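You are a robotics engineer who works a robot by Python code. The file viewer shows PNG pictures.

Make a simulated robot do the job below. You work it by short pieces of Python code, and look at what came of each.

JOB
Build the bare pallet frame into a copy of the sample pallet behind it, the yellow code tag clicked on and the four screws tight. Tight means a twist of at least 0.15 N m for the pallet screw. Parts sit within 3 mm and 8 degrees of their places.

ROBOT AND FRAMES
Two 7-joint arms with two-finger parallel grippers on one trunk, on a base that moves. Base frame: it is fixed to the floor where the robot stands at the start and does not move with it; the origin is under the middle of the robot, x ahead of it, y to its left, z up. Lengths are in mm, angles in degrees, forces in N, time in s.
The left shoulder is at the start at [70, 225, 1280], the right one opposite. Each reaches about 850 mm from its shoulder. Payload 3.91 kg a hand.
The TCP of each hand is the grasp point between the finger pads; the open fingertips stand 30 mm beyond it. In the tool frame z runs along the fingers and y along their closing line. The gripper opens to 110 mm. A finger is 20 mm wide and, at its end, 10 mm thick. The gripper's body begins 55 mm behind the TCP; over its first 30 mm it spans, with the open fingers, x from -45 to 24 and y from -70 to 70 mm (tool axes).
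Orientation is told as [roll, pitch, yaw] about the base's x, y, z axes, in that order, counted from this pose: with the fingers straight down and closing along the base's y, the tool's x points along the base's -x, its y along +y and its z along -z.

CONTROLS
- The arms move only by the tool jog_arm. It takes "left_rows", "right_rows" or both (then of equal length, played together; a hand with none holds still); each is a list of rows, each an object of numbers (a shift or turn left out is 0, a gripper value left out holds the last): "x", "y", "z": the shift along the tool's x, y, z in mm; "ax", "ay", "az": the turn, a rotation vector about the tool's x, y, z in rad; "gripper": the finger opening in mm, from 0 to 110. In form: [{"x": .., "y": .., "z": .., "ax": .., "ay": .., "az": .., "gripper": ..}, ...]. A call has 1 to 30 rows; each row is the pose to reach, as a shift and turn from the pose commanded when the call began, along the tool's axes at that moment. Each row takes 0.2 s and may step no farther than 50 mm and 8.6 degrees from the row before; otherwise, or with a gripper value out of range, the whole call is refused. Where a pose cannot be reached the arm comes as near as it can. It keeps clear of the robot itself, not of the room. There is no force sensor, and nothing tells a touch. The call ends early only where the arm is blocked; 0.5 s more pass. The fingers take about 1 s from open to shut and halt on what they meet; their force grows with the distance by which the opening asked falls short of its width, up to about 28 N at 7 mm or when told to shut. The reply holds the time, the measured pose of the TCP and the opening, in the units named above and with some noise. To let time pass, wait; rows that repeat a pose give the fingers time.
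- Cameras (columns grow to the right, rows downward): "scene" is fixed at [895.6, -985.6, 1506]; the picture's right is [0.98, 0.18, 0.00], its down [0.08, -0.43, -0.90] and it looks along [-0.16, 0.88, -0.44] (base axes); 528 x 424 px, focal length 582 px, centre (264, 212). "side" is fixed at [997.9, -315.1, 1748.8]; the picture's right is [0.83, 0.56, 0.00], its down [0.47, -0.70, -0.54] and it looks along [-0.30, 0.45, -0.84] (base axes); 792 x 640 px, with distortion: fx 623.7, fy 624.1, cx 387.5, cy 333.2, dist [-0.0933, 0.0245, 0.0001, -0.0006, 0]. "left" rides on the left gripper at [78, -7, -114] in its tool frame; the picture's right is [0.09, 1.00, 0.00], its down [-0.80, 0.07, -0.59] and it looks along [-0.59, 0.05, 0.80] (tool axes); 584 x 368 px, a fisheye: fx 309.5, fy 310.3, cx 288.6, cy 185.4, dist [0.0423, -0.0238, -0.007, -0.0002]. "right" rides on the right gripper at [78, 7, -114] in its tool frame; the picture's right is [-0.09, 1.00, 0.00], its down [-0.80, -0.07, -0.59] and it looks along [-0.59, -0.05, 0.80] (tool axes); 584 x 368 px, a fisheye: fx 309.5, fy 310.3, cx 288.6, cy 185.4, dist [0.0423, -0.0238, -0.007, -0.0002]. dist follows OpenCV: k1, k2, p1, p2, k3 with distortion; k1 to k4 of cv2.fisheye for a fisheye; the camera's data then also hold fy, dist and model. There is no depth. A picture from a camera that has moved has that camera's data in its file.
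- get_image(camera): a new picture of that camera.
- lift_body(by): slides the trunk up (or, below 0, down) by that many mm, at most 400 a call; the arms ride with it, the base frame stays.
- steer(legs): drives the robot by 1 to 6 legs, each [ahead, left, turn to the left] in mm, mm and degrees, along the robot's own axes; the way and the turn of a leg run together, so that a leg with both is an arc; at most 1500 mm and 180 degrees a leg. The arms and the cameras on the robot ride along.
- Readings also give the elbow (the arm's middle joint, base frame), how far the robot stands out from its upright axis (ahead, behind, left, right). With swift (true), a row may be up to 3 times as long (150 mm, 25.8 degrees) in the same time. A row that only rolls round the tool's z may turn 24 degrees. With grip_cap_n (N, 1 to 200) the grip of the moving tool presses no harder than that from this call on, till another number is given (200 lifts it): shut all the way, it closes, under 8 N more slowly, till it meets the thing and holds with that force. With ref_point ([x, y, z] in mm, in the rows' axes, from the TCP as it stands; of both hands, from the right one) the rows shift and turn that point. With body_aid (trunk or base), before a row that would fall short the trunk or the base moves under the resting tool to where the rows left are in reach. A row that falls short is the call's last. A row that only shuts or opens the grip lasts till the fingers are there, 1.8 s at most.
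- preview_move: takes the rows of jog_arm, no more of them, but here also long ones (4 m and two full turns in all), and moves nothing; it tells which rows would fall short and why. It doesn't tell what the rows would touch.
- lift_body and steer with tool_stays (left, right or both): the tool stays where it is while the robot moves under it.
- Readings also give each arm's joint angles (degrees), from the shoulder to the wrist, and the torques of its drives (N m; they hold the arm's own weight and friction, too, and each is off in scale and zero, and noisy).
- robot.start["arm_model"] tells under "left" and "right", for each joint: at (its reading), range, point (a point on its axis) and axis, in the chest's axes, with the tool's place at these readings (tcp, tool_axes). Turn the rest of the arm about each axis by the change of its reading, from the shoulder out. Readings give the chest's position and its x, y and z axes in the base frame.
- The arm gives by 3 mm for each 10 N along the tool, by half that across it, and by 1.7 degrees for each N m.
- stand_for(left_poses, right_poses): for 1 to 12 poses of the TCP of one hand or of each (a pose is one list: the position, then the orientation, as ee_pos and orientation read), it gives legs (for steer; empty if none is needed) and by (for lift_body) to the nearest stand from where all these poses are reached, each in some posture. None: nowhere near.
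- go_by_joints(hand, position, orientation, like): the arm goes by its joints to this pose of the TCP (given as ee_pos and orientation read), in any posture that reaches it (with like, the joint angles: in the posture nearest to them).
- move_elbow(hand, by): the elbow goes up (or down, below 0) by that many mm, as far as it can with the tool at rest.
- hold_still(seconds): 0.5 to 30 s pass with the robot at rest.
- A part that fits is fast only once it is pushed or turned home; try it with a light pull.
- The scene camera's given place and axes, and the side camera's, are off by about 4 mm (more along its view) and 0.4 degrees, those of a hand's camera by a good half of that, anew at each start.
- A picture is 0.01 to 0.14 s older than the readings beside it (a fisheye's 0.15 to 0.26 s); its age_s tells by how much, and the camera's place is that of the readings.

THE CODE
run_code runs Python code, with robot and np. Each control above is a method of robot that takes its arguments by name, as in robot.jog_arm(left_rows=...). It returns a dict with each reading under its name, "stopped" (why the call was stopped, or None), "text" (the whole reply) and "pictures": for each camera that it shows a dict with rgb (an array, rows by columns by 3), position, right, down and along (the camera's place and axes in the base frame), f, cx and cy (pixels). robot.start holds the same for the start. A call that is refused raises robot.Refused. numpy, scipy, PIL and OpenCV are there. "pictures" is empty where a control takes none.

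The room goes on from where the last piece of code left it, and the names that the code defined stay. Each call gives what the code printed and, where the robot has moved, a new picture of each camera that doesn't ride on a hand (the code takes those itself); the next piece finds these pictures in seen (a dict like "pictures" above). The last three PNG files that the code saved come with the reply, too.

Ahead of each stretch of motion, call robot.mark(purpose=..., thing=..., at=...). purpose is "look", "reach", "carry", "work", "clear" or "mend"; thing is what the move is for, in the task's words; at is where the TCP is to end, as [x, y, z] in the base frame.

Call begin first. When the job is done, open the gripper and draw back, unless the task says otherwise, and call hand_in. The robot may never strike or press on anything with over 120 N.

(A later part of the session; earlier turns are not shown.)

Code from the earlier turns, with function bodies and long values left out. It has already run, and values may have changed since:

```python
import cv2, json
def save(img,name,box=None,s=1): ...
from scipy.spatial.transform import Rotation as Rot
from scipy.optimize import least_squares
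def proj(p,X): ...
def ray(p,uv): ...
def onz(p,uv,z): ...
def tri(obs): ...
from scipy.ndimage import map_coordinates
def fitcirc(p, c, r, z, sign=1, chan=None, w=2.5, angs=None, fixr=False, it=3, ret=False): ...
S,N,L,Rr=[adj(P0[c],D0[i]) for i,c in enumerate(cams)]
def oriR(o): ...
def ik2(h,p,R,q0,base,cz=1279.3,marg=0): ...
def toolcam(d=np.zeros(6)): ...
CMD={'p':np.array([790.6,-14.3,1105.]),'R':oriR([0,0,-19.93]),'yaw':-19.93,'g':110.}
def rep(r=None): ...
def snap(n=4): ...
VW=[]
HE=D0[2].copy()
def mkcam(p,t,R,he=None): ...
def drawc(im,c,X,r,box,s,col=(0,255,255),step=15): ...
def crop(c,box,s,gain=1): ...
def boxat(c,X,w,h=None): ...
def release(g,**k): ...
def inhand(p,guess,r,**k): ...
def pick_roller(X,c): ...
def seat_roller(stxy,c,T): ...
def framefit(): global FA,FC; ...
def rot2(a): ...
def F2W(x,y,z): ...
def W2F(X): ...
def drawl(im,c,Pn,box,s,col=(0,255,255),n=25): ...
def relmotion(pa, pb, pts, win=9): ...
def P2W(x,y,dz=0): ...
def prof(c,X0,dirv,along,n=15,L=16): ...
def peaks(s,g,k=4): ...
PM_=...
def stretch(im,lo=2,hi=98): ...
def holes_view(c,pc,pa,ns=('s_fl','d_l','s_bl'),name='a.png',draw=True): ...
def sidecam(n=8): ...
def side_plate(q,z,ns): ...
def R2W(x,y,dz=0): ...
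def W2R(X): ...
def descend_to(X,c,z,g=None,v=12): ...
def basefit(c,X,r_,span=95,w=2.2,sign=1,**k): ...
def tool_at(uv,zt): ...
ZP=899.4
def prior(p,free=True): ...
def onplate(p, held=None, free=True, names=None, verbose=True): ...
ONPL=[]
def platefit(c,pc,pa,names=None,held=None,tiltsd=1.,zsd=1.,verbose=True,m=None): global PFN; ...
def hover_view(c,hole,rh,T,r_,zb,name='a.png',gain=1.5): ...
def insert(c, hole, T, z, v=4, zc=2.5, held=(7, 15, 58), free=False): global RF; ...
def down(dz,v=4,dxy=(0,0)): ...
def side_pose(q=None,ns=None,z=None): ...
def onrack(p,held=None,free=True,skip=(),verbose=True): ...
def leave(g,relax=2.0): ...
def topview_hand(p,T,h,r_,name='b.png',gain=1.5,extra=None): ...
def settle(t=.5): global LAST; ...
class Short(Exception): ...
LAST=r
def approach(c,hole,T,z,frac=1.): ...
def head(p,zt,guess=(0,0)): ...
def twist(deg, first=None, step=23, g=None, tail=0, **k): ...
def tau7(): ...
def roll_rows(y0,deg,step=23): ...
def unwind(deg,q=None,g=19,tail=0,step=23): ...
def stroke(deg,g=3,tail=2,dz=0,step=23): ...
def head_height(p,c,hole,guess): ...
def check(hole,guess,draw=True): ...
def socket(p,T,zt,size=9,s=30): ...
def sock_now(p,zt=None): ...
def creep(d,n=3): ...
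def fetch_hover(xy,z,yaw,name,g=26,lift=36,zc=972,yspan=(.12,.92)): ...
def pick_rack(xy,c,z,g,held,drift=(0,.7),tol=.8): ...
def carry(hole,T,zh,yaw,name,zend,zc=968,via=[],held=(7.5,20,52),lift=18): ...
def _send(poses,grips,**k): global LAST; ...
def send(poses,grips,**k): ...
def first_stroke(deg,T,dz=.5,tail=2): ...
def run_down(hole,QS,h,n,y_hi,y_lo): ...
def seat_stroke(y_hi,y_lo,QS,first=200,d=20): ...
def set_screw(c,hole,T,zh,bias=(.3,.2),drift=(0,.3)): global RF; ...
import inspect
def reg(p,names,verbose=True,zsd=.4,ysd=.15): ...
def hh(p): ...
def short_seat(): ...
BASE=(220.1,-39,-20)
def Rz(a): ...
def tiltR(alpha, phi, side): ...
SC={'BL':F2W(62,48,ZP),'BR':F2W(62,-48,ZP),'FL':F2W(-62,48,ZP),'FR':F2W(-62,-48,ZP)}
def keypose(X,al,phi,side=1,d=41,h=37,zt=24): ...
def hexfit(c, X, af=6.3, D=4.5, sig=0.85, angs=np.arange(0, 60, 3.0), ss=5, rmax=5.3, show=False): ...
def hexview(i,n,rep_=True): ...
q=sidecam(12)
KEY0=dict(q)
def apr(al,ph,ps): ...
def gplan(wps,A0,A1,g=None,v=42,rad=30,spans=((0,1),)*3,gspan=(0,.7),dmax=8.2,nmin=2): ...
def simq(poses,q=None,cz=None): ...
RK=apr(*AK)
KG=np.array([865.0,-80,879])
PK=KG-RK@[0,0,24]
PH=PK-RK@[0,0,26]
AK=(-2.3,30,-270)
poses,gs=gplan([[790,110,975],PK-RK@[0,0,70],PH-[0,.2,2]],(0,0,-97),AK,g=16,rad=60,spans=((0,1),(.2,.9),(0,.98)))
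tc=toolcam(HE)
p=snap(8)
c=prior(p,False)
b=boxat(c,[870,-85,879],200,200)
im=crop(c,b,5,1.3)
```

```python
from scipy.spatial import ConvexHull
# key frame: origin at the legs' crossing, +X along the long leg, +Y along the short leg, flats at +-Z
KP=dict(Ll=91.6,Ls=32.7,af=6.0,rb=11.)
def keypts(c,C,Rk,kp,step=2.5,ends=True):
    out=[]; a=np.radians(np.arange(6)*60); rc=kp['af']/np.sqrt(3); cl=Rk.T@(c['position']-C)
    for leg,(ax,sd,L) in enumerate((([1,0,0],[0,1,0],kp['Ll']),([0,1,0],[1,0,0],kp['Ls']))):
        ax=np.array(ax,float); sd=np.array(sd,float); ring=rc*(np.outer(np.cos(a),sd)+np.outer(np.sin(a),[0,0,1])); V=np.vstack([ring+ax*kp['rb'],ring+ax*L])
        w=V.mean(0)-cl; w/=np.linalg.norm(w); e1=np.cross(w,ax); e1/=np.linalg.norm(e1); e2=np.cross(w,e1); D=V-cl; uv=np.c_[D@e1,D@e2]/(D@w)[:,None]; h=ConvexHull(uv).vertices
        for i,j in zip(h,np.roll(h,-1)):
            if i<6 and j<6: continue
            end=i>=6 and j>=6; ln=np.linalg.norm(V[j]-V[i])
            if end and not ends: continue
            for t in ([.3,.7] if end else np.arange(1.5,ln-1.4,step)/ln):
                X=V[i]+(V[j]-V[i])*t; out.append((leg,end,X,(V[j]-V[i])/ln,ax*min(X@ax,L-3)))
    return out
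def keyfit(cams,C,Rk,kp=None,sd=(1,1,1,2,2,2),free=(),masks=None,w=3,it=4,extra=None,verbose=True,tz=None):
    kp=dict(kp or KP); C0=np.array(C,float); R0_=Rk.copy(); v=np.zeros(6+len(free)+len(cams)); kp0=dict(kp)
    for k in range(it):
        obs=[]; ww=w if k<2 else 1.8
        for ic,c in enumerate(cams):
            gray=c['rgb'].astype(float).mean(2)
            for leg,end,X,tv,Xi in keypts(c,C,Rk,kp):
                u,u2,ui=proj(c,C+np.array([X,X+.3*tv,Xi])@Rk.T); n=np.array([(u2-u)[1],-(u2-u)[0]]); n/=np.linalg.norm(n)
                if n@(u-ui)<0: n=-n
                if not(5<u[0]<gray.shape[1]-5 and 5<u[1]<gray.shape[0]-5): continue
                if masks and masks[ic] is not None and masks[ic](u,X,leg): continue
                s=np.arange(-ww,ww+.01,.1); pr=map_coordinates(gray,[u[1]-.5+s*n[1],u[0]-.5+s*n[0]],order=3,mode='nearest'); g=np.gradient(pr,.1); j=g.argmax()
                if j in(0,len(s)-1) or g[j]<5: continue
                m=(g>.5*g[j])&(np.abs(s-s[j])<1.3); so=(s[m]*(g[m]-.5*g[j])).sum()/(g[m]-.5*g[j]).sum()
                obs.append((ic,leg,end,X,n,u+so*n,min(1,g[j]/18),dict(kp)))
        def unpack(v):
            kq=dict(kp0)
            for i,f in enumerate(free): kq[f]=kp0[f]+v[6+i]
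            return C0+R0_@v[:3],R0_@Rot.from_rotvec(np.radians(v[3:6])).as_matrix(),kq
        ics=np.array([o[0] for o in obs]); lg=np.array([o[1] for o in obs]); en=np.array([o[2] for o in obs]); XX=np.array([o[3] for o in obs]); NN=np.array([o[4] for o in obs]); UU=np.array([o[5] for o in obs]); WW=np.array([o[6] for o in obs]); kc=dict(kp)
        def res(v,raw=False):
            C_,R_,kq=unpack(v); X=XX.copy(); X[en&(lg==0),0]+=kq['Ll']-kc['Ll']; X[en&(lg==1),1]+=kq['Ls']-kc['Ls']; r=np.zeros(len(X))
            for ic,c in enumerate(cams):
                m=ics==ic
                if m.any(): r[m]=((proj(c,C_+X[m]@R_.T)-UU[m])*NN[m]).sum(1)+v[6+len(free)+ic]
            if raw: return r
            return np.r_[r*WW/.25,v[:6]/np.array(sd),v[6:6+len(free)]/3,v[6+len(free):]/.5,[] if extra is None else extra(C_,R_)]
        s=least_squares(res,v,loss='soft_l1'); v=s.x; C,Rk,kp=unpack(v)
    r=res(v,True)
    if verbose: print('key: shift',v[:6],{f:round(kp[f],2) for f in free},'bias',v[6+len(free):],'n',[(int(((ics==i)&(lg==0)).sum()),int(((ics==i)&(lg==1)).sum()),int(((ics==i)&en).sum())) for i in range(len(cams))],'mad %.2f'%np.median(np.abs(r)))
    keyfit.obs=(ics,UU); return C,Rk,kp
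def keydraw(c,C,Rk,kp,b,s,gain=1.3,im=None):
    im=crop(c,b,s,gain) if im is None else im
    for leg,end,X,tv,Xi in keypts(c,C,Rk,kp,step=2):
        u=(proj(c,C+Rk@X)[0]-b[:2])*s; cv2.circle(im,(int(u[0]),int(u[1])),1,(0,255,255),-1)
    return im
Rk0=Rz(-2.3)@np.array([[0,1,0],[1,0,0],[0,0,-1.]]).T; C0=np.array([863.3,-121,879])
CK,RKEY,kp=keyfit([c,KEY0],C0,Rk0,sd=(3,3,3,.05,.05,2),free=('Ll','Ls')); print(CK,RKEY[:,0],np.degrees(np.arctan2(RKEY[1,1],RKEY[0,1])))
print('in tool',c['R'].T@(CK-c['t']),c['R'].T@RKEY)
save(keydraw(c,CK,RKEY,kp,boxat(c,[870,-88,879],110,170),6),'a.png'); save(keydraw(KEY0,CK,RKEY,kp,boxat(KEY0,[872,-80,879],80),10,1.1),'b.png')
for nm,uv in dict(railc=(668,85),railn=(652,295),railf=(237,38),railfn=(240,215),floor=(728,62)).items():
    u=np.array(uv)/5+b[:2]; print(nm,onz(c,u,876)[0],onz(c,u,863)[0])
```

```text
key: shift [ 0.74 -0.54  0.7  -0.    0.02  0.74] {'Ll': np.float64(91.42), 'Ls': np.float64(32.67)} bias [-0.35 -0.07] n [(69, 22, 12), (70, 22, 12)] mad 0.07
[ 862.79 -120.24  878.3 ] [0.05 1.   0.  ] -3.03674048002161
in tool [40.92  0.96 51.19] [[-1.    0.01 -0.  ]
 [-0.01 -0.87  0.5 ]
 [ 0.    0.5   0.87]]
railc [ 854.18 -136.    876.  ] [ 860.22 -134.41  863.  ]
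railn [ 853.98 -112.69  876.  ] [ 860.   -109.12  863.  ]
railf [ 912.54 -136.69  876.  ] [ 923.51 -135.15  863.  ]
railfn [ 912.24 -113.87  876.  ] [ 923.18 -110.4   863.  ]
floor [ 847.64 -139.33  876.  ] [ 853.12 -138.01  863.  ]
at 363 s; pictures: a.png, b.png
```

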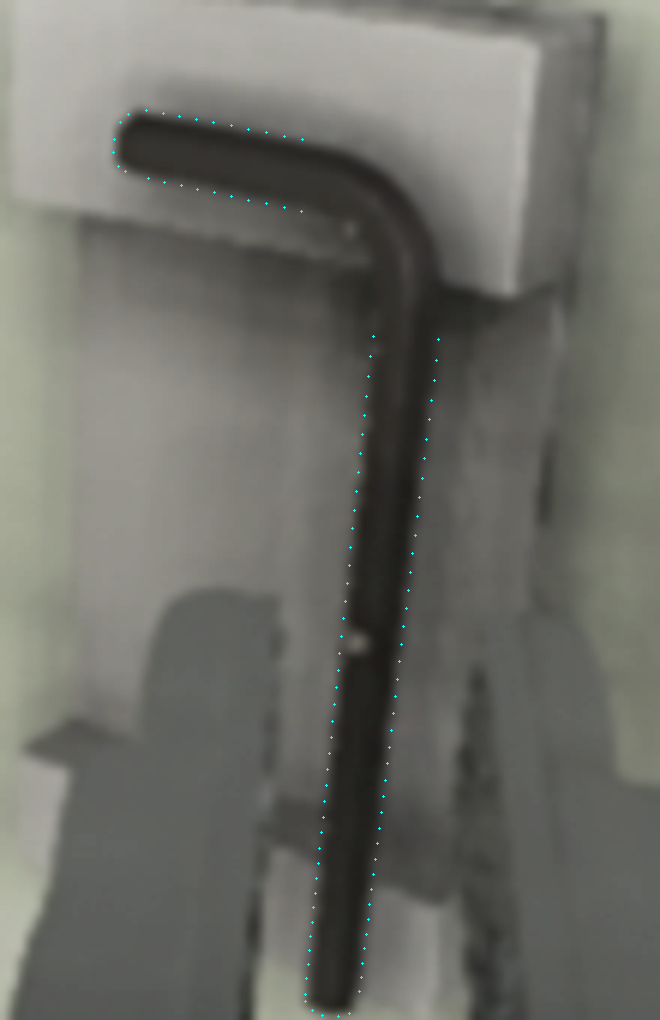

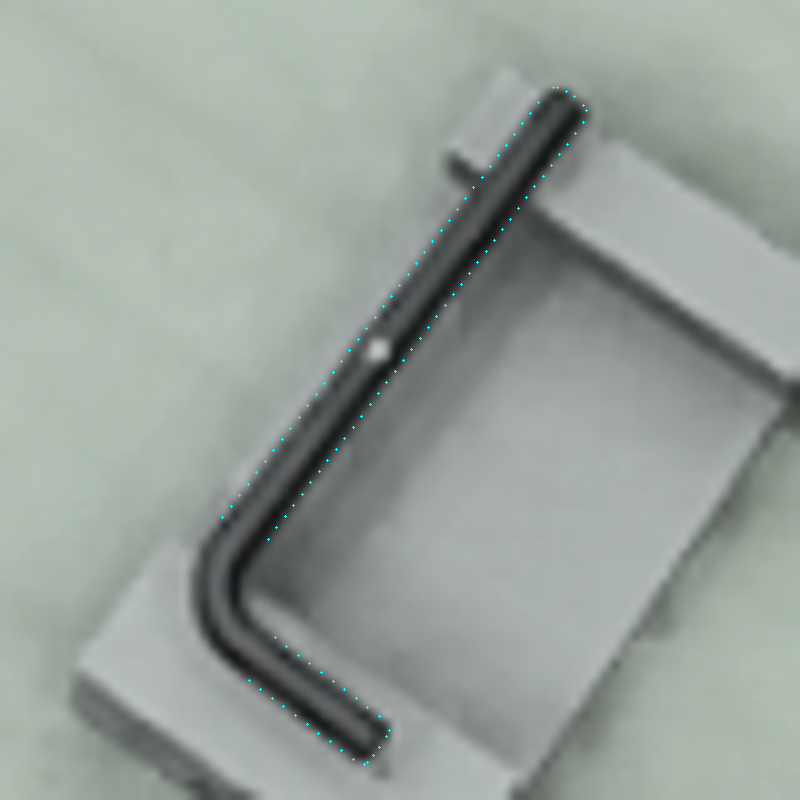

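```python
robot.mark(purpose='reach',thing='hex key',at=PK.tolist())
AK=(-2.95,30,-270); RK=apr(*AK); G=CK+RKEY[:,0]*41; off=c['t']-CMD['p']; tgt=G-RK@[0,-.15,24.3]-off; print(tgt-CMD['p'])
poses,gs=gplan([tgt],CMD['A'],AK,v=9,spans=((0,.6),)*3); send(poses+poses[-1:]*2,gs+gs[-1:]*2); CMD['A']=AK; rep()
p=snap(8); c=prior(p,False)
def fingmask(g):
    tc=toolcam(HE); m=np.zeros((368,584),np.uint8)
    for s_ in(-1,1):
        for (z0,z1,t) in((0,30,10.5),(-55,2,15)):
            cv2.fillConvexPoly(m,cv2.convexHull(proj(tc,[[x,s_*(g/2+y),z] for x in(-10,10) for y in(0,t) for z in(z0,z1)]).astype(np.int32)),1)
    m=cv2.dilate(m,np.ones((5,5),np.uint8)); m[200:]=1
    return lambda u,X=None,leg=None: m[int(u[1]),int(u[0])]>0
C2,R2,_=keyfit([c],CK,RKEY,kp,sd=(2,2,2,.1,.1,1),masks=[fingmask(16)])
print('in tool',c['R'].T@(C2-c['t']),c['R'].T@(C2+R2[:,0]*41-c['t']),c['t']-CMD['p'])
save(keydraw(c,C2,R2,kp,boxat(c,[870,-88,879],130,200),5),'a.png')
```

```text
[ 12.92  -0.52 -23.67]
t 364.9 cmd [852.94 -79.72 896.63] -97 meas [851.7, -78.8, 898.5] [-29.9, 0.1, 87.2] w 16.1 
  q [73.5, 32.5, -98.2, 80.4, -54.5, -37.2, -122.8] tau [18.52, 0.88, 8.78, 1.23, 0.72, -0.51, -0.15] chest [227.3, -41.6, 1311.5]
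key: shift [ 1.    0.56  0.   -0.   -0.   -0.17] {} bias [-0.42] n [(49, 22, 6)] mad 0.14
in tool [40.11 -1.18 24.43] [-0.89 -1.25 24.37] [-0.75  1.2   2.19]
at 365 s; pictures: scene, side, a.png
```

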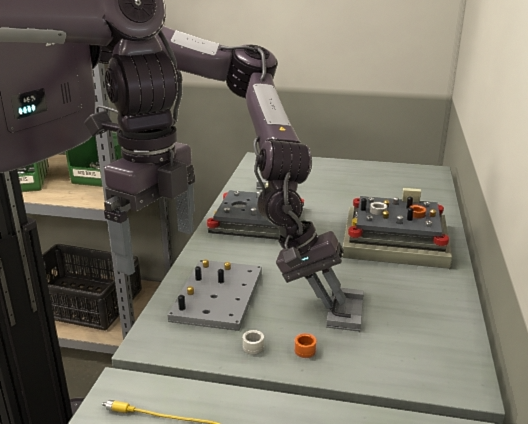

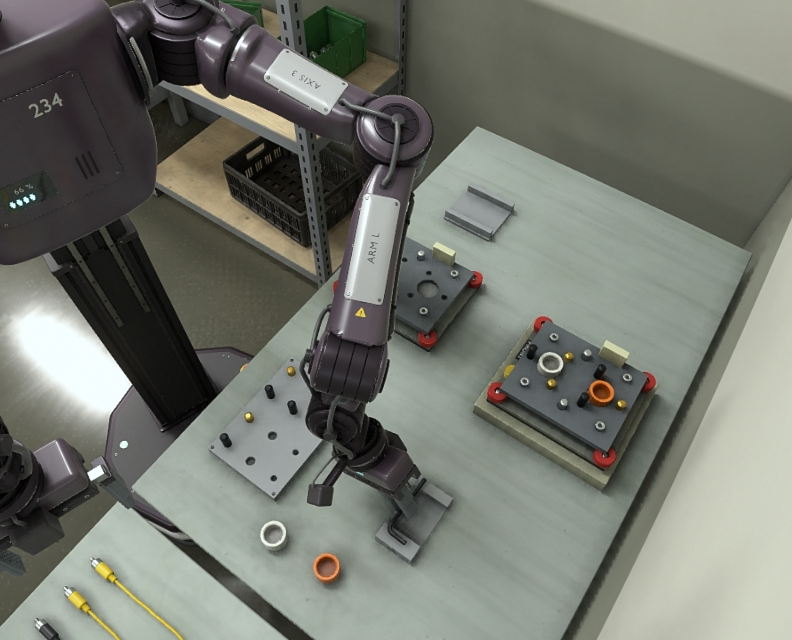

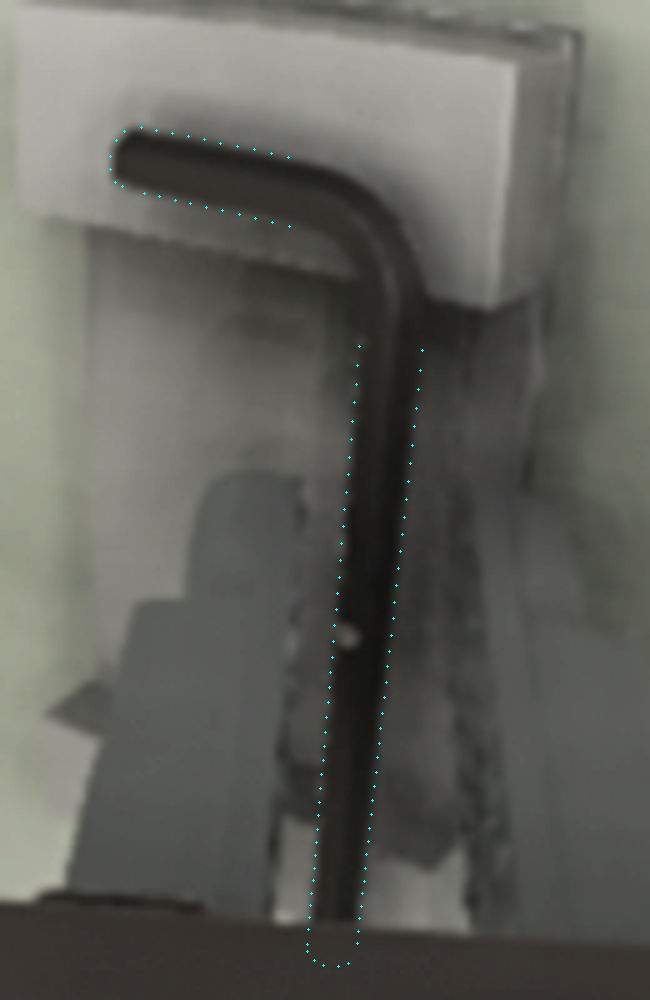

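```python
q=CMD['p']+CMD['R']@[0,-1.0,0]; send([(q,CMD['R'])]*2,[16,0]); rep(); KPICK=dict(CMD); RPICK=LAST
p=snap(8); c=prior(p,False); C2,R2,_=keyfit([c],C2,R2,kp,sd=(2,2,2,3,3,1),masks=[fingmask(5)])
print('in tool',c['R'].T@(C2-c['t']),c['R'].T@R2); im1=keydraw(c,C2,R2,kp,np.array([225,30,335,200]),5)
robot.mark(purpose='carry',thing='hex key',at=[700.,260.,950.])
poses,gs=gplan([CMD['p']+[-4,0,32]],CMD['A'],AK,v=14); send(poses+poses[-1:],gs+gs[-1:]); rep()
p=snap(8); cA=c; c=prior(p,False); Ct=cA['R'].T@(C2-cA['t']); Rt=cA['R'].T@R2
C3,R3,_=keyfit([c],c['t']+c['R']@Ct,c['R']@Rt,kp,sd=(2,2,2,3,3,1),masks=[fingmask(5)]); print('in tool',c['R'].T@(C3-c['t']),c['R'].T@R3)
save(np.hstack([im1,keydraw(c,C3,R3,kp,np.array([225,30,335,200]),5)]),'a.png')
```

```text
t 365.8 cmd [853.8  -79.77 897.13] -97 meas [852.1, -79.0, 898.8] [-29.8, 0.1, 87.2] w 5.3 
  q [73.6, 32.5, -98.2, 80.3, -54.6, -37.1, -122.8] tau [18.45, 0.94, 8.64, 1.6, 0.69, -0.56, -0.15] chest [227.3, -41.6, 1311.5]
key: shift [-0.36 -1.46  0.46 -1.17  0.96  0.27] {} bias [-0.53] n [(10, 22, 6)] mad 0.15
in tool [40.27  0.79 24.17] [[-1.    0.01 -0.02]
 [-0.01 -0.88  0.48]
 [-0.01  0.48  0.88]]
t 367.0 cmd [849.8  -79.77 929.13] -97 meas [848.3, -78.6, 931.3] [-29.9, 0.1, 87.2] w 5.3 
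  q [76.1, 34.0, -95.9, 84.3, -60.4, -37.2, -119.5] tau [17.98, 0.21, 8.96, 0.94, 0.59, -0.71, -0.1] chest [227.3, -41.5, 1311.5]
key: shift [ 0.24  0.57  0.79 -0.02 -0.82  0.12] {} bias [-0.5] n [(12, 22, 6)] mad 0.11
in tool [40.02  0.67 25.13] [[-1.    0.01 -0.  ]
 [-0.01 -0.88  0.48]
 [-0.    0.48  0.88]]
at 367 s; pictures: scene, side, a.png
```

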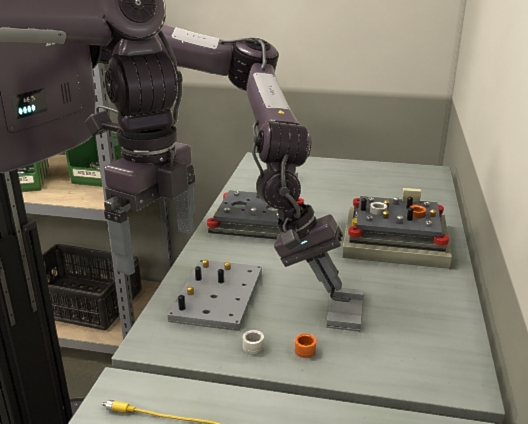

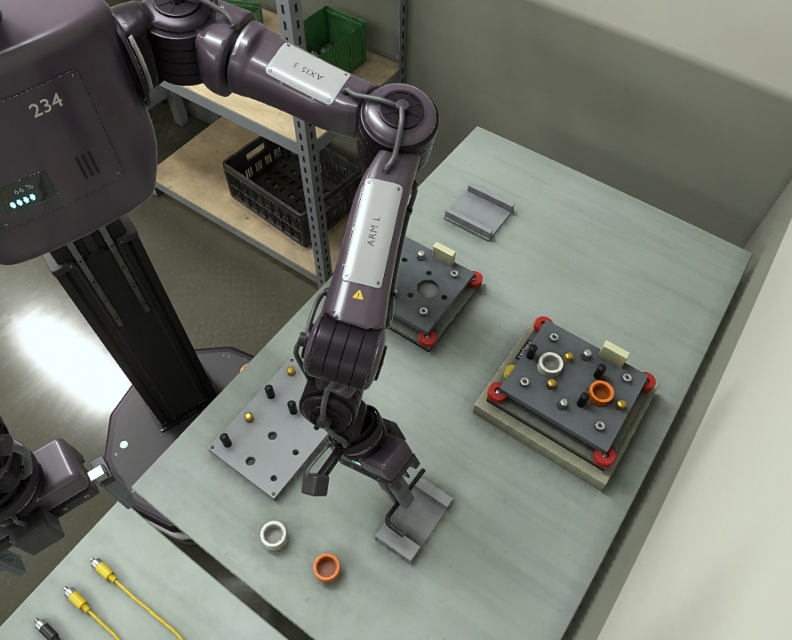

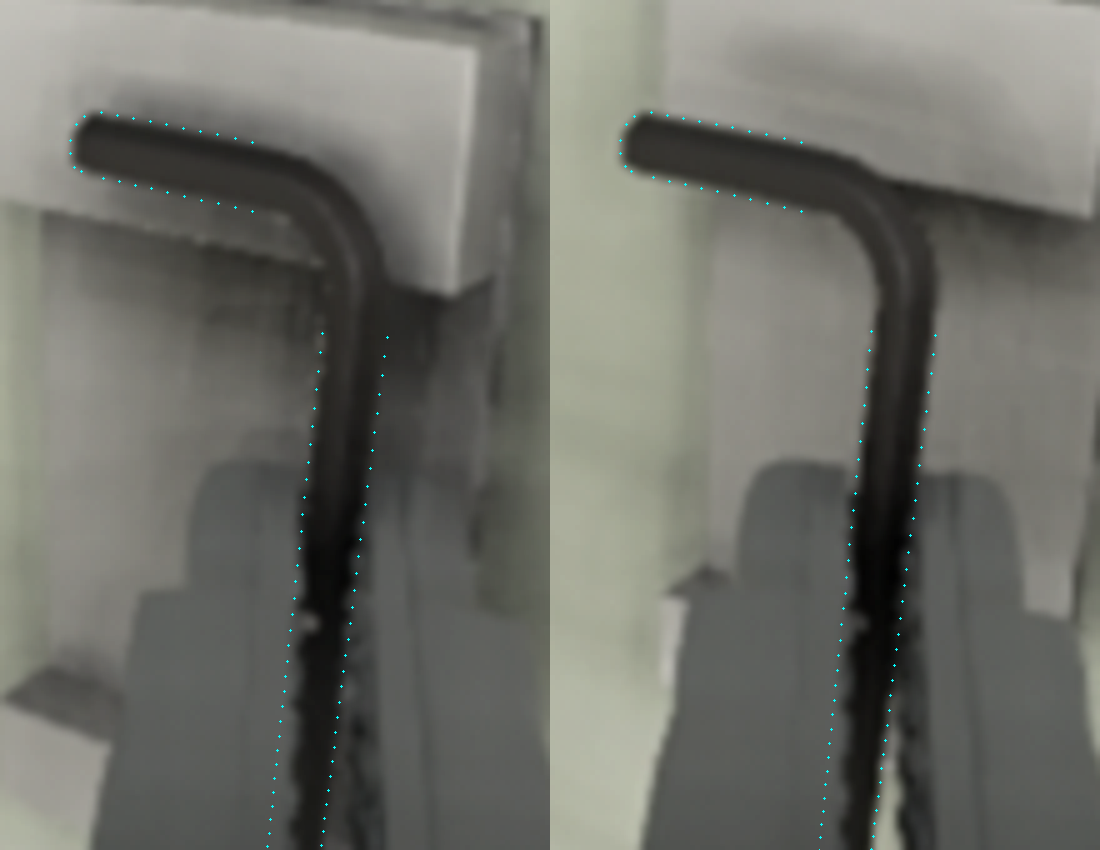

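```python
KT_R=np.array([[-1,0,0],[0,-.8660254,.5],[0,.5,.8660254]]).T; KT_C=np.array([40.2,0.2,24.6])
def intool(c,verbose=True,sd=(1.5,1.5,1.5,3,2,2),g=5.3,extra_cams=[]):
    # the key's pose in the tool: the leg runs between the pads
    def ex(C_,R_):
        Ct=c['R'].T@(C_-c['t']); Rt=c['R'].T@R_; G=Ct+Rt[:,0]*Ct[0]; return np.array([(G[1]+.0)/.25,(G[2]-24.5)/.5])
    C_,R_,_=keyfit([c]+extra_cams,c['t']+c['R']@KT_C,c['R']@KT_R,kp,sd=sd,masks=[fingmask(g)]+[None]*len(extra_cams),extra=ex,verbose=verbose)
    Ct=c['R'].T@(C_-c['t']); Rt=c['R'].T@R_; tip=Ct+Rt[:,1]*kp['Ls']
    if verbose: print('corner',Ct,'tip',tip,'turn from nominal (tool axes)',np.degrees(Rot.from_matrix(Rt@KT_R.T).as_rotvec()))
    return Ct,Rt,tip
print(np.linalg.det(KT_R),np.linalg.det(RKEY))
Ct,Rt,TIP=intool(c)
AX_={n:X+[.5,.3,8] for n,X in SC.items()}; HEXA=dict(BR=7,BL=25,FL=54.5,FR=52)
A1=(7,60,-90); R1=apr(*A1); tg=AX_['BR']+[0,0,10]-R1@TIP-[.3,2.2,2]; print(tg)
poses,gs=gplan([[835,-50,990],[730,120,1005],tg+[0,0,22],tg],CMD['A'],A1,rad=50,spans=((.1,.9),(.1,.92),(.03,.92)),dmax=8.4)
print(len(poses)); q1=simq(poses); print(send(poses[:30],gs[:30],preview=True)['text'])
def lowpts(poses):
    pts=[Ct+Rt[:,0]*kp['Ll'],TIP,Ct,[0,13,30],[0,-13,30]]+[[x,y,z] for x in(-45,24) for y in(-56,56) for z in(-55,-85)]+[[100,-7,-114]]
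    for i,(pp,RR) in enumerate(poses):
        W=pp+np.array(pts)@RR.T; j=W[:,2].argmin(); print(i,j,W[j].round(0),end='; ')
lowpts(poses)
print(tri([(S,(322,232)),(N,(122,300))]))
```

```text
0.9999999934451598 0.9999999999999998
key: shift [-0.   -0.35  0.12 -0.73  0.14  0.23] {} bias [-0.5] n [(15, 22, 6)] mad 0.12
corner [40.2   0.56 24.53] tip [ 40.34 -27.94  40.5 ] turn from nominal (tool axes) [ 0.73 -0.01  0.27]
[700.98 158.78 959.85]
28
0 [849. -78. 932.] [  76.   34.  -96.   83.  -60.  -37. -120.] 0.1
4 [838. -56. 973.] [ 74.  40. -88.  92. -67. -41. -93.] 0.0
8 [814. -16. 993.] [ 69.  49. -83. 105. -71. -51. -58.] 0.0
12 [787.  28. 997.] [ 62.  58. -79. 116. -68. -60. -27.] 0.0
16 [ 760.   71. 1001.] [ 55.  70. -79. 127. -52. -68.  -6.] 0.1
20 [ 733.  114. 1001.] [  67.   81. -118.  134.   32.  -71.  -37.] 0.1
24 [705. 153. 983.] [  36.   74. -105.  130.   83.  -59.  -47.] 0.3
27 [701. 159. 960.] [  34.   73. -107.  127.   82.  -57.  -44.] 0.0
every row is in reach
0 3 [853. -79. 899.]; 1 3 [851. -75. 908.]; 2 3 [848. -71. 919.]; 3 3 [846. -67. 931.]; 4 0 [834.  -9. 940.]; 5 0 [824.  -4. 945.]; 6 0 [814.   2. 947.]; 7 0 [805.   7. 948.]; 8 0 [795.  13. 947.]; 9 0 [787.  17. 946.]; 10 0 [779.  21. 945.]; 11 0 [772.  25. 944.]; 12 0 [767.  29. 944.]; 13 0 [761.  33. 945.]; 14 0 [757.  37. 946.]; 15 0 [754.  41. 948.]; 16 0 [751.  46. 951.]; 17 0 [748.  51. 954.]; 18 0 [746.  57. 958.]; 19 0 [744.  64. 962.]; 20 0 [742.  71. 966.]; 21 1 [749. 176. 968.]; 22 1 [739. 184. 960.]; 23 1 [729. 190. 950.]; 24 1 [721. 196. 939.]; 25 1 [717. 201. 928.]; 26 1 [717. 201. 919.]; 27 1 [717. 201. 915.]; (array([ 70.57, 671.88, 268.71]), [array([-1.3, -1.1]), array([1.3, 0.7])])
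at 367 s; pictures: scene, side
```

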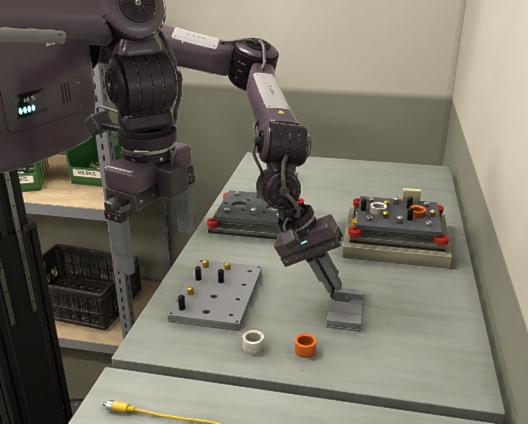

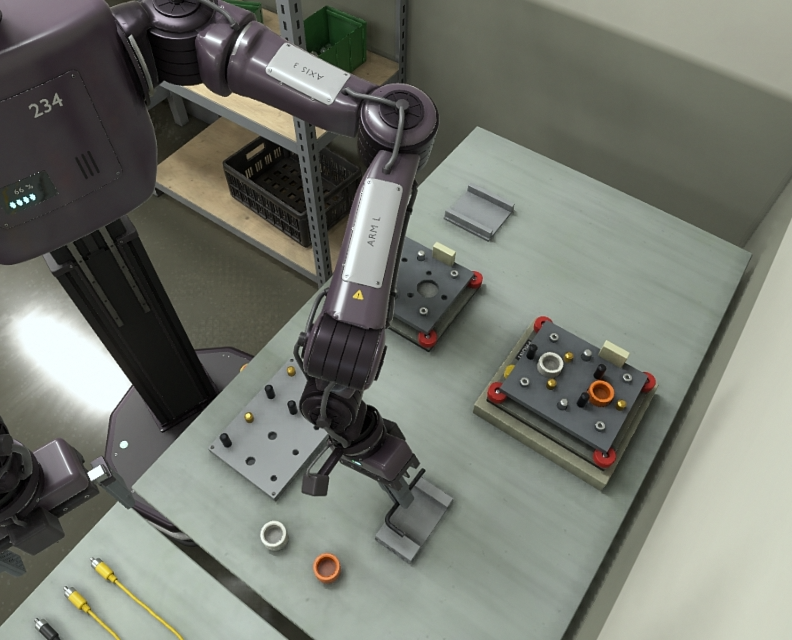

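```python
robot.mark(purpose='carry',thing='hex key to the back right screw',at=(AX_['BR']-R1@TIP).tolist())
send(poses+poses[-1:]*2,gs+gs[-1:]*2); CMD['A']=A1; rep()
p=snap(8); c=prior(p,False); save(crop(p,np.array([0,0,584,368]),2,1.2),'a.png'); print(c['t']-CMD['p'],np.degrees(Rot.from_matrix(c['R']@CMD['R'].T).as_rotvec()))
b=np.array([170,20,350,170]); im=keydraw(c,c['t']+c['R']@Ct,c['R']@Rt,kp,b,6); drawc(im,c,AX_['BR'],6.5,b,6,(255,255,0))
for n,(x,y,r_) in PM_.items(): drawc(im,c,F2W(x,y,ZP),r_,b,6,(255,0,255))
save(im,'b.png')
```

```text
t 373.8 cmd [700.98 158.78 959.85] -97 meas [699.7, 159.4, 961.8] [59.9, 0.1, -83.2] w 5.3 
  q [27.3, 73.7, -99.8, 128.5, 82.5, -55.2, -46.1] tau [4.67, 5.63, 4.2, 5.53, 1.25, 0.75, -0.15] chest [225.8, -39.5, 1310.0]
[-0.49  0.83  2.05] [ 0.02  0.11 -0.19]
at 374 s; pictures: scene, side, a.png, b.png
```

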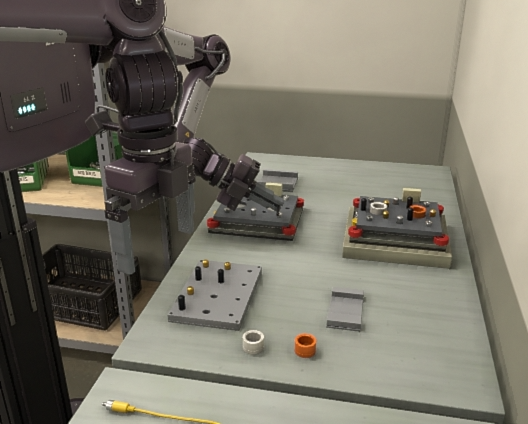

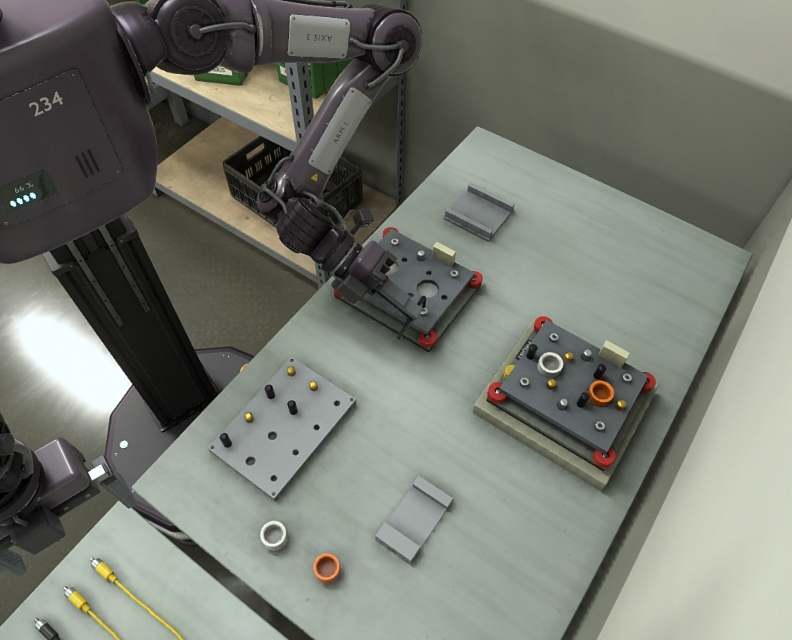

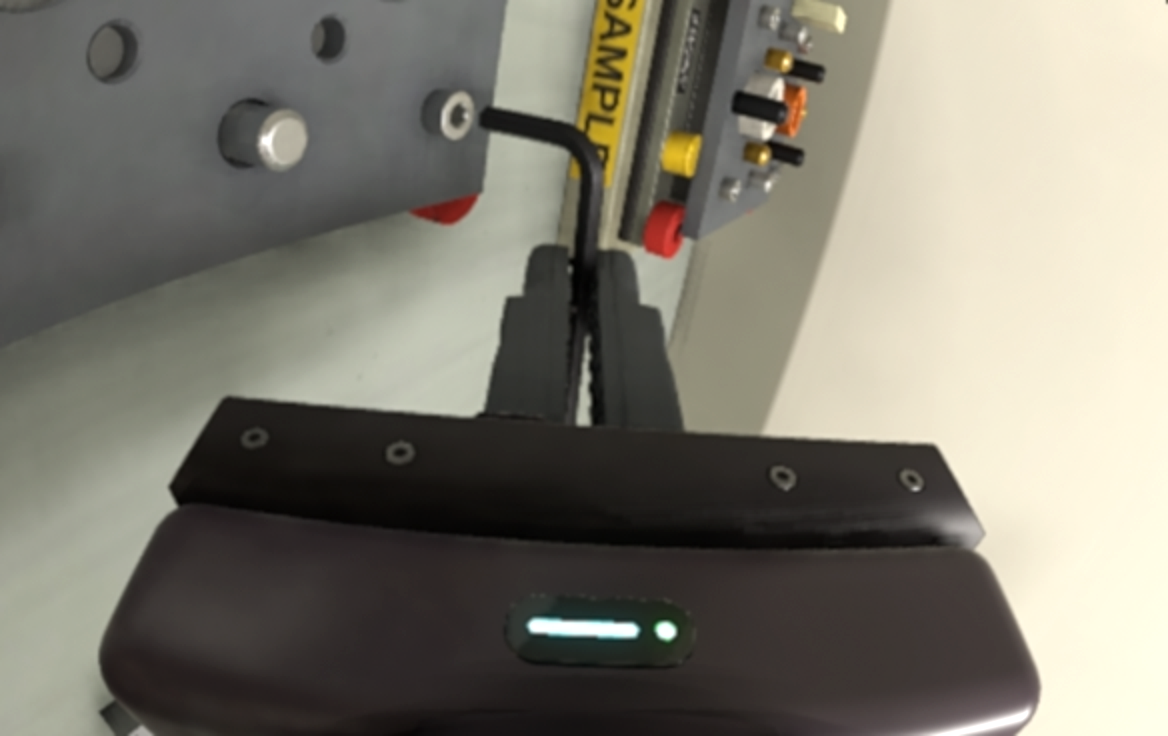

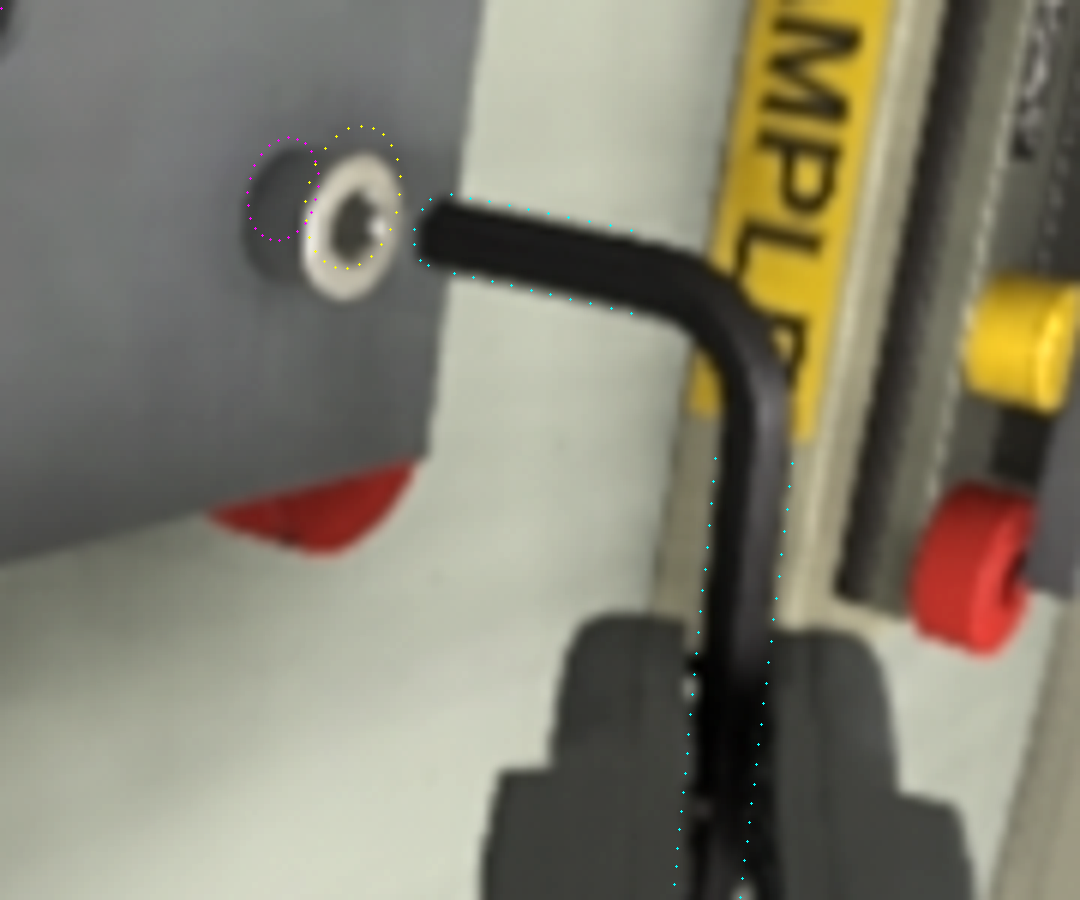

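```python
def edgeobs(c,gray,X,T,w,sign=0,gmin=4):
    # X points on an edge, T their tangents; sign: +1 = brighter towards the left of T in the picture
    u=proj(c,X); d=proj(c,X+.2*T)-u; n=np.c_[d[:,1],-d[:,0]]; n/=np.linalg.norm(n,axis=1)[:,None]; s=np.arange(-w,w+.01,.1); out=[]
    for i in range(len(X)):
        if not(w+1<u[i,0]<gray.shape[1]-w-1 and w+1<u[i,1]<gray.shape[0]-w-1): continue
        pr=map_coordinates(gray,[u[i,1]-.5+s*n[i,1],u[i,0]-.5+s*n[i,0]],order=3,mode='nearest',prefilter=False); g=np.gradient(pr,.1); g=np.abs(g) if sign==0 else g*sign; j=g.argmax()
        if j in(0,len(s)-1) or g[j]<gmin: continue
        m=(g>.5*g[j])&(np.abs(s-s[j])<1.3); so=(s[m]*(g[m]-.5*g[j])).sum()/(g[m]-.5*g[j]).sum(); out.append((X[i],n[i],u[i]+so*n[i],min(1,g[j]/12)))
    return out
from scipy.ndimage import spline_filter
def keymask(c,Ct,Rt,g=5.3):
    m=np.zeros((368,584),np.uint8); tc=toolcam(HE)
    for s_ in(-1,1):
        for (z0,z1,t) in((0,30,10.5),(-55,2,15)):
            cv2.fillConvexPoly(m,cv2.convexHull(proj(tc,[[x,s_*(g/2+y),z] for x in(-10,10) for y in(0,t) for z in(z0,z1)]).astype(np.int32)),1)
    if Ct is not None:
        u=proj(tc,np.array([Ct+Rt[:,1]*(kp['Ls']-2),Ct+Rt[:,1]*8,Ct+Rt[:,0]*8,Ct+Rt[:,0]*60])); cv2.polylines(m,[u.astype(np.int32)],False,1,14)
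    m=cv2.dilate(m,np.ones((5,5),np.uint8)); m[193:]=1; return m
def regedge(p,c0=None,m=None,skip=(),verbose=True,rsd=.06,tsd=1.5,w0=6):
    c=prior(p,False) if c0 is None else c0; t0,R0_=c['t'].copy(),c['R'].copy(); gray=spline_filter(p['rgb'].astype(float).mean(2),3); v=np.zeros(6)
    m=keymask(c,Ct,Rt) if m is None else m; m=m.copy()
    mk=lambda v:mkcam(p,t0+v[:3],Rot.from_rotvec(np.radians(v[3:6])).as_matrix()@R0_)
    for it,w in enumerate((w0,3.5,2,1.6)):
        c=mk(v); feats=[]; m2=m.copy()
        for X,r_,h in ONPL:
            a=np.radians(np.arange(0,360,20)); u=proj(c,[X+[r_*np.cos(t),r_*np.sin(t),z] for t in a for z in(0,h)])
            if np.abs(u).max()<2000 and (X-c['position'])@c['along']>20: cv2.fillConvexPoly(m2,cv2.convexHull(u.astype(np.int32)),1)
        u=proj(c,[F2W(x,y,ZP+z) for x in(7,50) for y in(60,75) for z in(0,31)])
        if (F2W(28,67,ZP)-c['position'])@c['along']>20: cv2.fillConvexPoly(m2,cv2.convexHull(u.astype(np.int32)),1)
        def add(name,X,T,sign,mm):
            u=proj(c,X); ok=(u.min(1)>3)&(u[:,0]<581)&(u[:,1]<365)&((X-c['position'])@c['along']>20); ok[ok]=mm[u[ok,1].astype(int),u[ok,0].astype(int)]==0
            if ok.sum()>=8:
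                o=edgeobs(c,gray,X[ok],T[ok],w,sign)
                if len(o)>=8: feats.append((name,)+tuple(np.array(a) for a in zip(*o)))
        for n,(x,y,r_) in PM_.items():
            if n[0] in 'nB' and n not in skip:
                a=np.radians(np.arange(0,360,12 if r_<8 else 8)); e=np.stack([np.cos(a),np.sin(a),0*a],1); add(n,F2W(x,y,ZP)+r_*e,np.cross([0,0,1],e),0,m2)
        for n,X in AX_.items():
            if n not in skip:
                a=np.radians(np.arange(0,360,10)); e=np.stack([np.cos(a),np.sin(a),0*a],1); add(n,X+6.5*e,np.cross([0,0,1],e),-1,m)
        nf=len(feats)
        def res(v,raw=False):
            q=mk(v); r=[((proj(q,f[1])-f[3])*f[2]).sum(1)+v[6+i] for i,f in enumerate(feats)]
            if raw: return r
            return np.r_[np.concatenate([a*f[4]/.45 for a,f in zip(r,feats)]),v[:3]/tsd,v[3:6]/rsd,v[6:]/.5]
        s=least_squares(res,np.r_[v[:6],np.zeros(nf)],loss='soft_l1'); v=s.x
    c=mk(v); p['pose']=(c['t'],c['R']); cov=np.linalg.inv(s.jac.T@s.jac)[:3,:3]; regedge.f=feats
    if verbose: print('reg: tool',c['t'],'-cmd',c['t']-p['cmd']['p'],'corr',v[:6],'sd',np.sqrt(np.diag(cov)),[(f[0],len(r),round(float(v[6+i]),2),round(float(np.median(np.abs(r))),2)) for i,(f,r) in enumerate(zip(feats,res(v,True)))])
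    return c
c=regedge(p); Ct,Rt,TIP=intool(c); tipw=c['t']+c['R']@TIP; print('tip - socket',tipw-AX_['BR'],'leg dir',c['R']@Rt[:,1])
def showreg(c,b=np.array([20,0,340,130]),s=4):
    im=keydraw(c,c['t']+c['R']@Ct,c['R']@Rt,kp,b,s)
    for f in regedge.f:
        for u in (proj(c,f[1])-b[:2])*s: cv2.circle(im,(int(u[0]),int(u[1])),1,(255,0,255),-1)
    return im
save(showreg(c),'a.png'); print(hexfit(c,AX_['BR'],angs=np.arange(0,60,6.),af=6.6))
q=sidecam(12); b=boxat(q,tipw+[0,-20,10],70); im=keydraw(q,c['t']+c['R']@Ct,c['R']@Rt,kp,b,12,1.6); drawc(im,q,AX_['BR'],6.5,b,12,(255,255,0)); save(im,'b.png')
```

```text
reg: tool [700.84 162.34 961.54] -cmd [-0.14  3.56  1.69] corr [ 0.35  2.73 -0.36  0.    0.   -0.01] sd [0.13 0.09 0.21] [('n_fr', 29, 0.04, 0.27), ('n_br', 29, 0.51, 0.13)]
key: shift [ 0.24 -0.34  0.36 -1.12  0.4   0.16] {} bias [-0.54] n [(15, 22, 6)] mad 0.15
corner [39.96  0.68 24.74] tip [ 40.06 -27.93  40.52] turn from nominal (tool axes) [ 1.12 -0.26  0.34]
tip - socket [-0.33  1.05  9.68] leg dir [-0.02  0.   -1.  ]
(array([-0.04, -0.04, 61.4 ,  5.93]), np.float64(7.244669510908629), np.float64(9.697059232124142))
at 374 s; pictures: a.png, b.png
```

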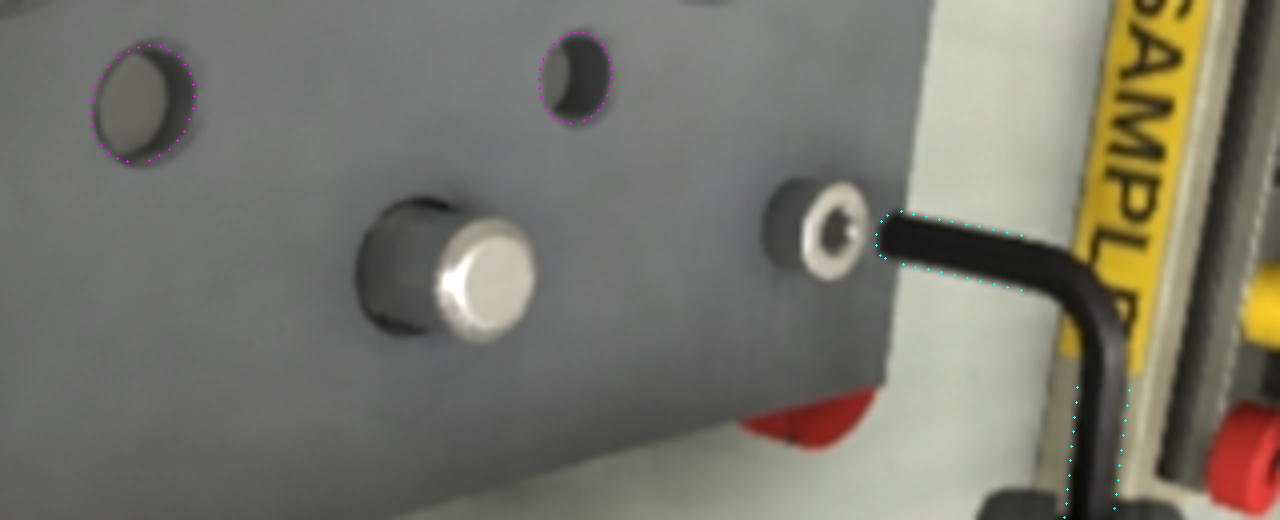

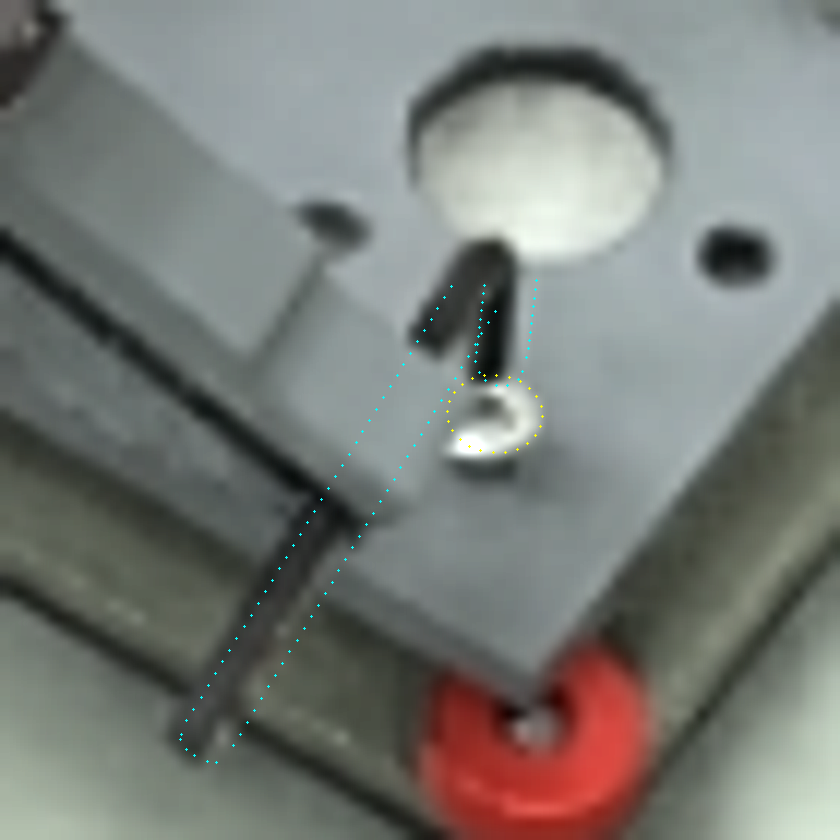

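```python
src=inspect.getsource(regedge).replace("np.cross([0,0,1],e),-1,m)","np.cross([0,0,1],e),0,m)"); 
import linecache
def redefine(s,name):
    fn='<%s_%d>'%(name,len(linecache.cache)); linecache.cache[fn]=(len(s),None,s.splitlines(True),fn); exec(compile(s,fn,'exec'),globals())
redefine(src,'regedge')
c=regedge(p,c,w0=2.5)
print('side check of fixed things')
for n in ['n_b','n_bl','n_fl','B_b']:
    x,y,r_=PM_[n]; X,rf,e=fitcirc(q,F2W(x,y,ZP),r_,ZP,w=2.5); print(n,(X-F2W(x,y,ZP))[:2],round(rf,2),round(e,2))
for n in['BL','FL','BR']:
    X,rf,e=fitcirc(q,AX_[n],6.5,AX_[n][2],w=2.5,sign=-1); print(n,(X-AX_[n])[:2],round(rf,2),round(e,2))
def sidemask(u,X,leg): return leg==0 and 18<X[0]<64
Cw=c['t']+c['R']@Ct; Rw=c['R']@Rt
Cs,Rs,_=keyfit([q],Cw+[-1.5,0,0],Rw,kp,sd=(3,.5,3,1,1,1),masks=[sidemask],w=2); print('side only',Cs-Cw,Cs+Rs[:,1]*kp['Ls']-AX_['BR'])
Cb,Rb_,_=keyfit([c,q],Cw+[-1.5,0,.8],Rw,kp,sd=(3,3,3,3,3,3),masks=[fingmask(5.3),sidemask],w=2); print('both',Cb-Cw,'tip-socket',Cb+Rb_[:,1]*kp['Ls']-AX_['BR'],'dir',Rb_[:,1],'in tool',c['R'].T@(Cb-c['t']),c['R'].T@Rb_)
im=keydraw(q,Cb,Rb_,kp,b,12,1.6); drawc(im,q,AX_['BR'],6.5,b,12,(255,255,0)); save(im,'b.png')
bb=np.array([205,35,325,175]); im=keydraw(c,Cb,Rb_,kp,bb,7); drawc(im,c,AX_['BR'],6.5,bb,7,(255,255,0)); drawc(im,c,AX_['BR']-[0,0,8],6.5,bb,7,(255,0,255)); save(im,'a.png')
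```

```text
reg: tool [700.9  162.3  961.36] -cmd [-0.08  3.52  1.51] corr [ 0.06 -0.04 -0.18  0.01  0.01 -0.03] sd [0.1  0.08 0.13] [('n_fr', 29, 0.06, 0.28), ('n_br', 29, 0.54, 0.17), ('BR', 34, -0.1, 0.15)]
side check of fixed things
n_b [-0.53 -1.12] 5.09 0.1
n_bl [-0.6  -1.22] 4.65 0.21
n_fl [-0.76 -1.53] 4.67 0.2
B_b [ 0.26 -2.02] 19.36 0.29
BL [-0.79 -1.22] 6.3 0.09
FL [-1.08 -1.57] 6.27 0.11
BR [ 0.04 -1.06] 6.13 0.34
key: shift [ 1.21 -0.01 -0.75  1.66  0.1   0.24] {} bias [-0.4] n [(32, 20, 12)] mad 0.11
side only [-2.11 -1.29  0.03] [-1.45 -0.04  9.52]
key: shift [-0.24 -0.3  -0.61  1.15  0.03  0.13] {} bias [-0.59 -0.39] n [(14, 22, 6), (31, 20, 12)] mad 0.20
both [-2.13  0.17  1.11] tip-socket [-1.75  1.32 10.6 ] dir [-0.    0.01 -1.  ] in tool [40.38  0.59 22.37] [[-1.    0.   -0.01]
 [-0.01 -0.87  0.5 ]
 [-0.    0.5   0.87]]
at 374 s; pictures: b.png, a.png
```

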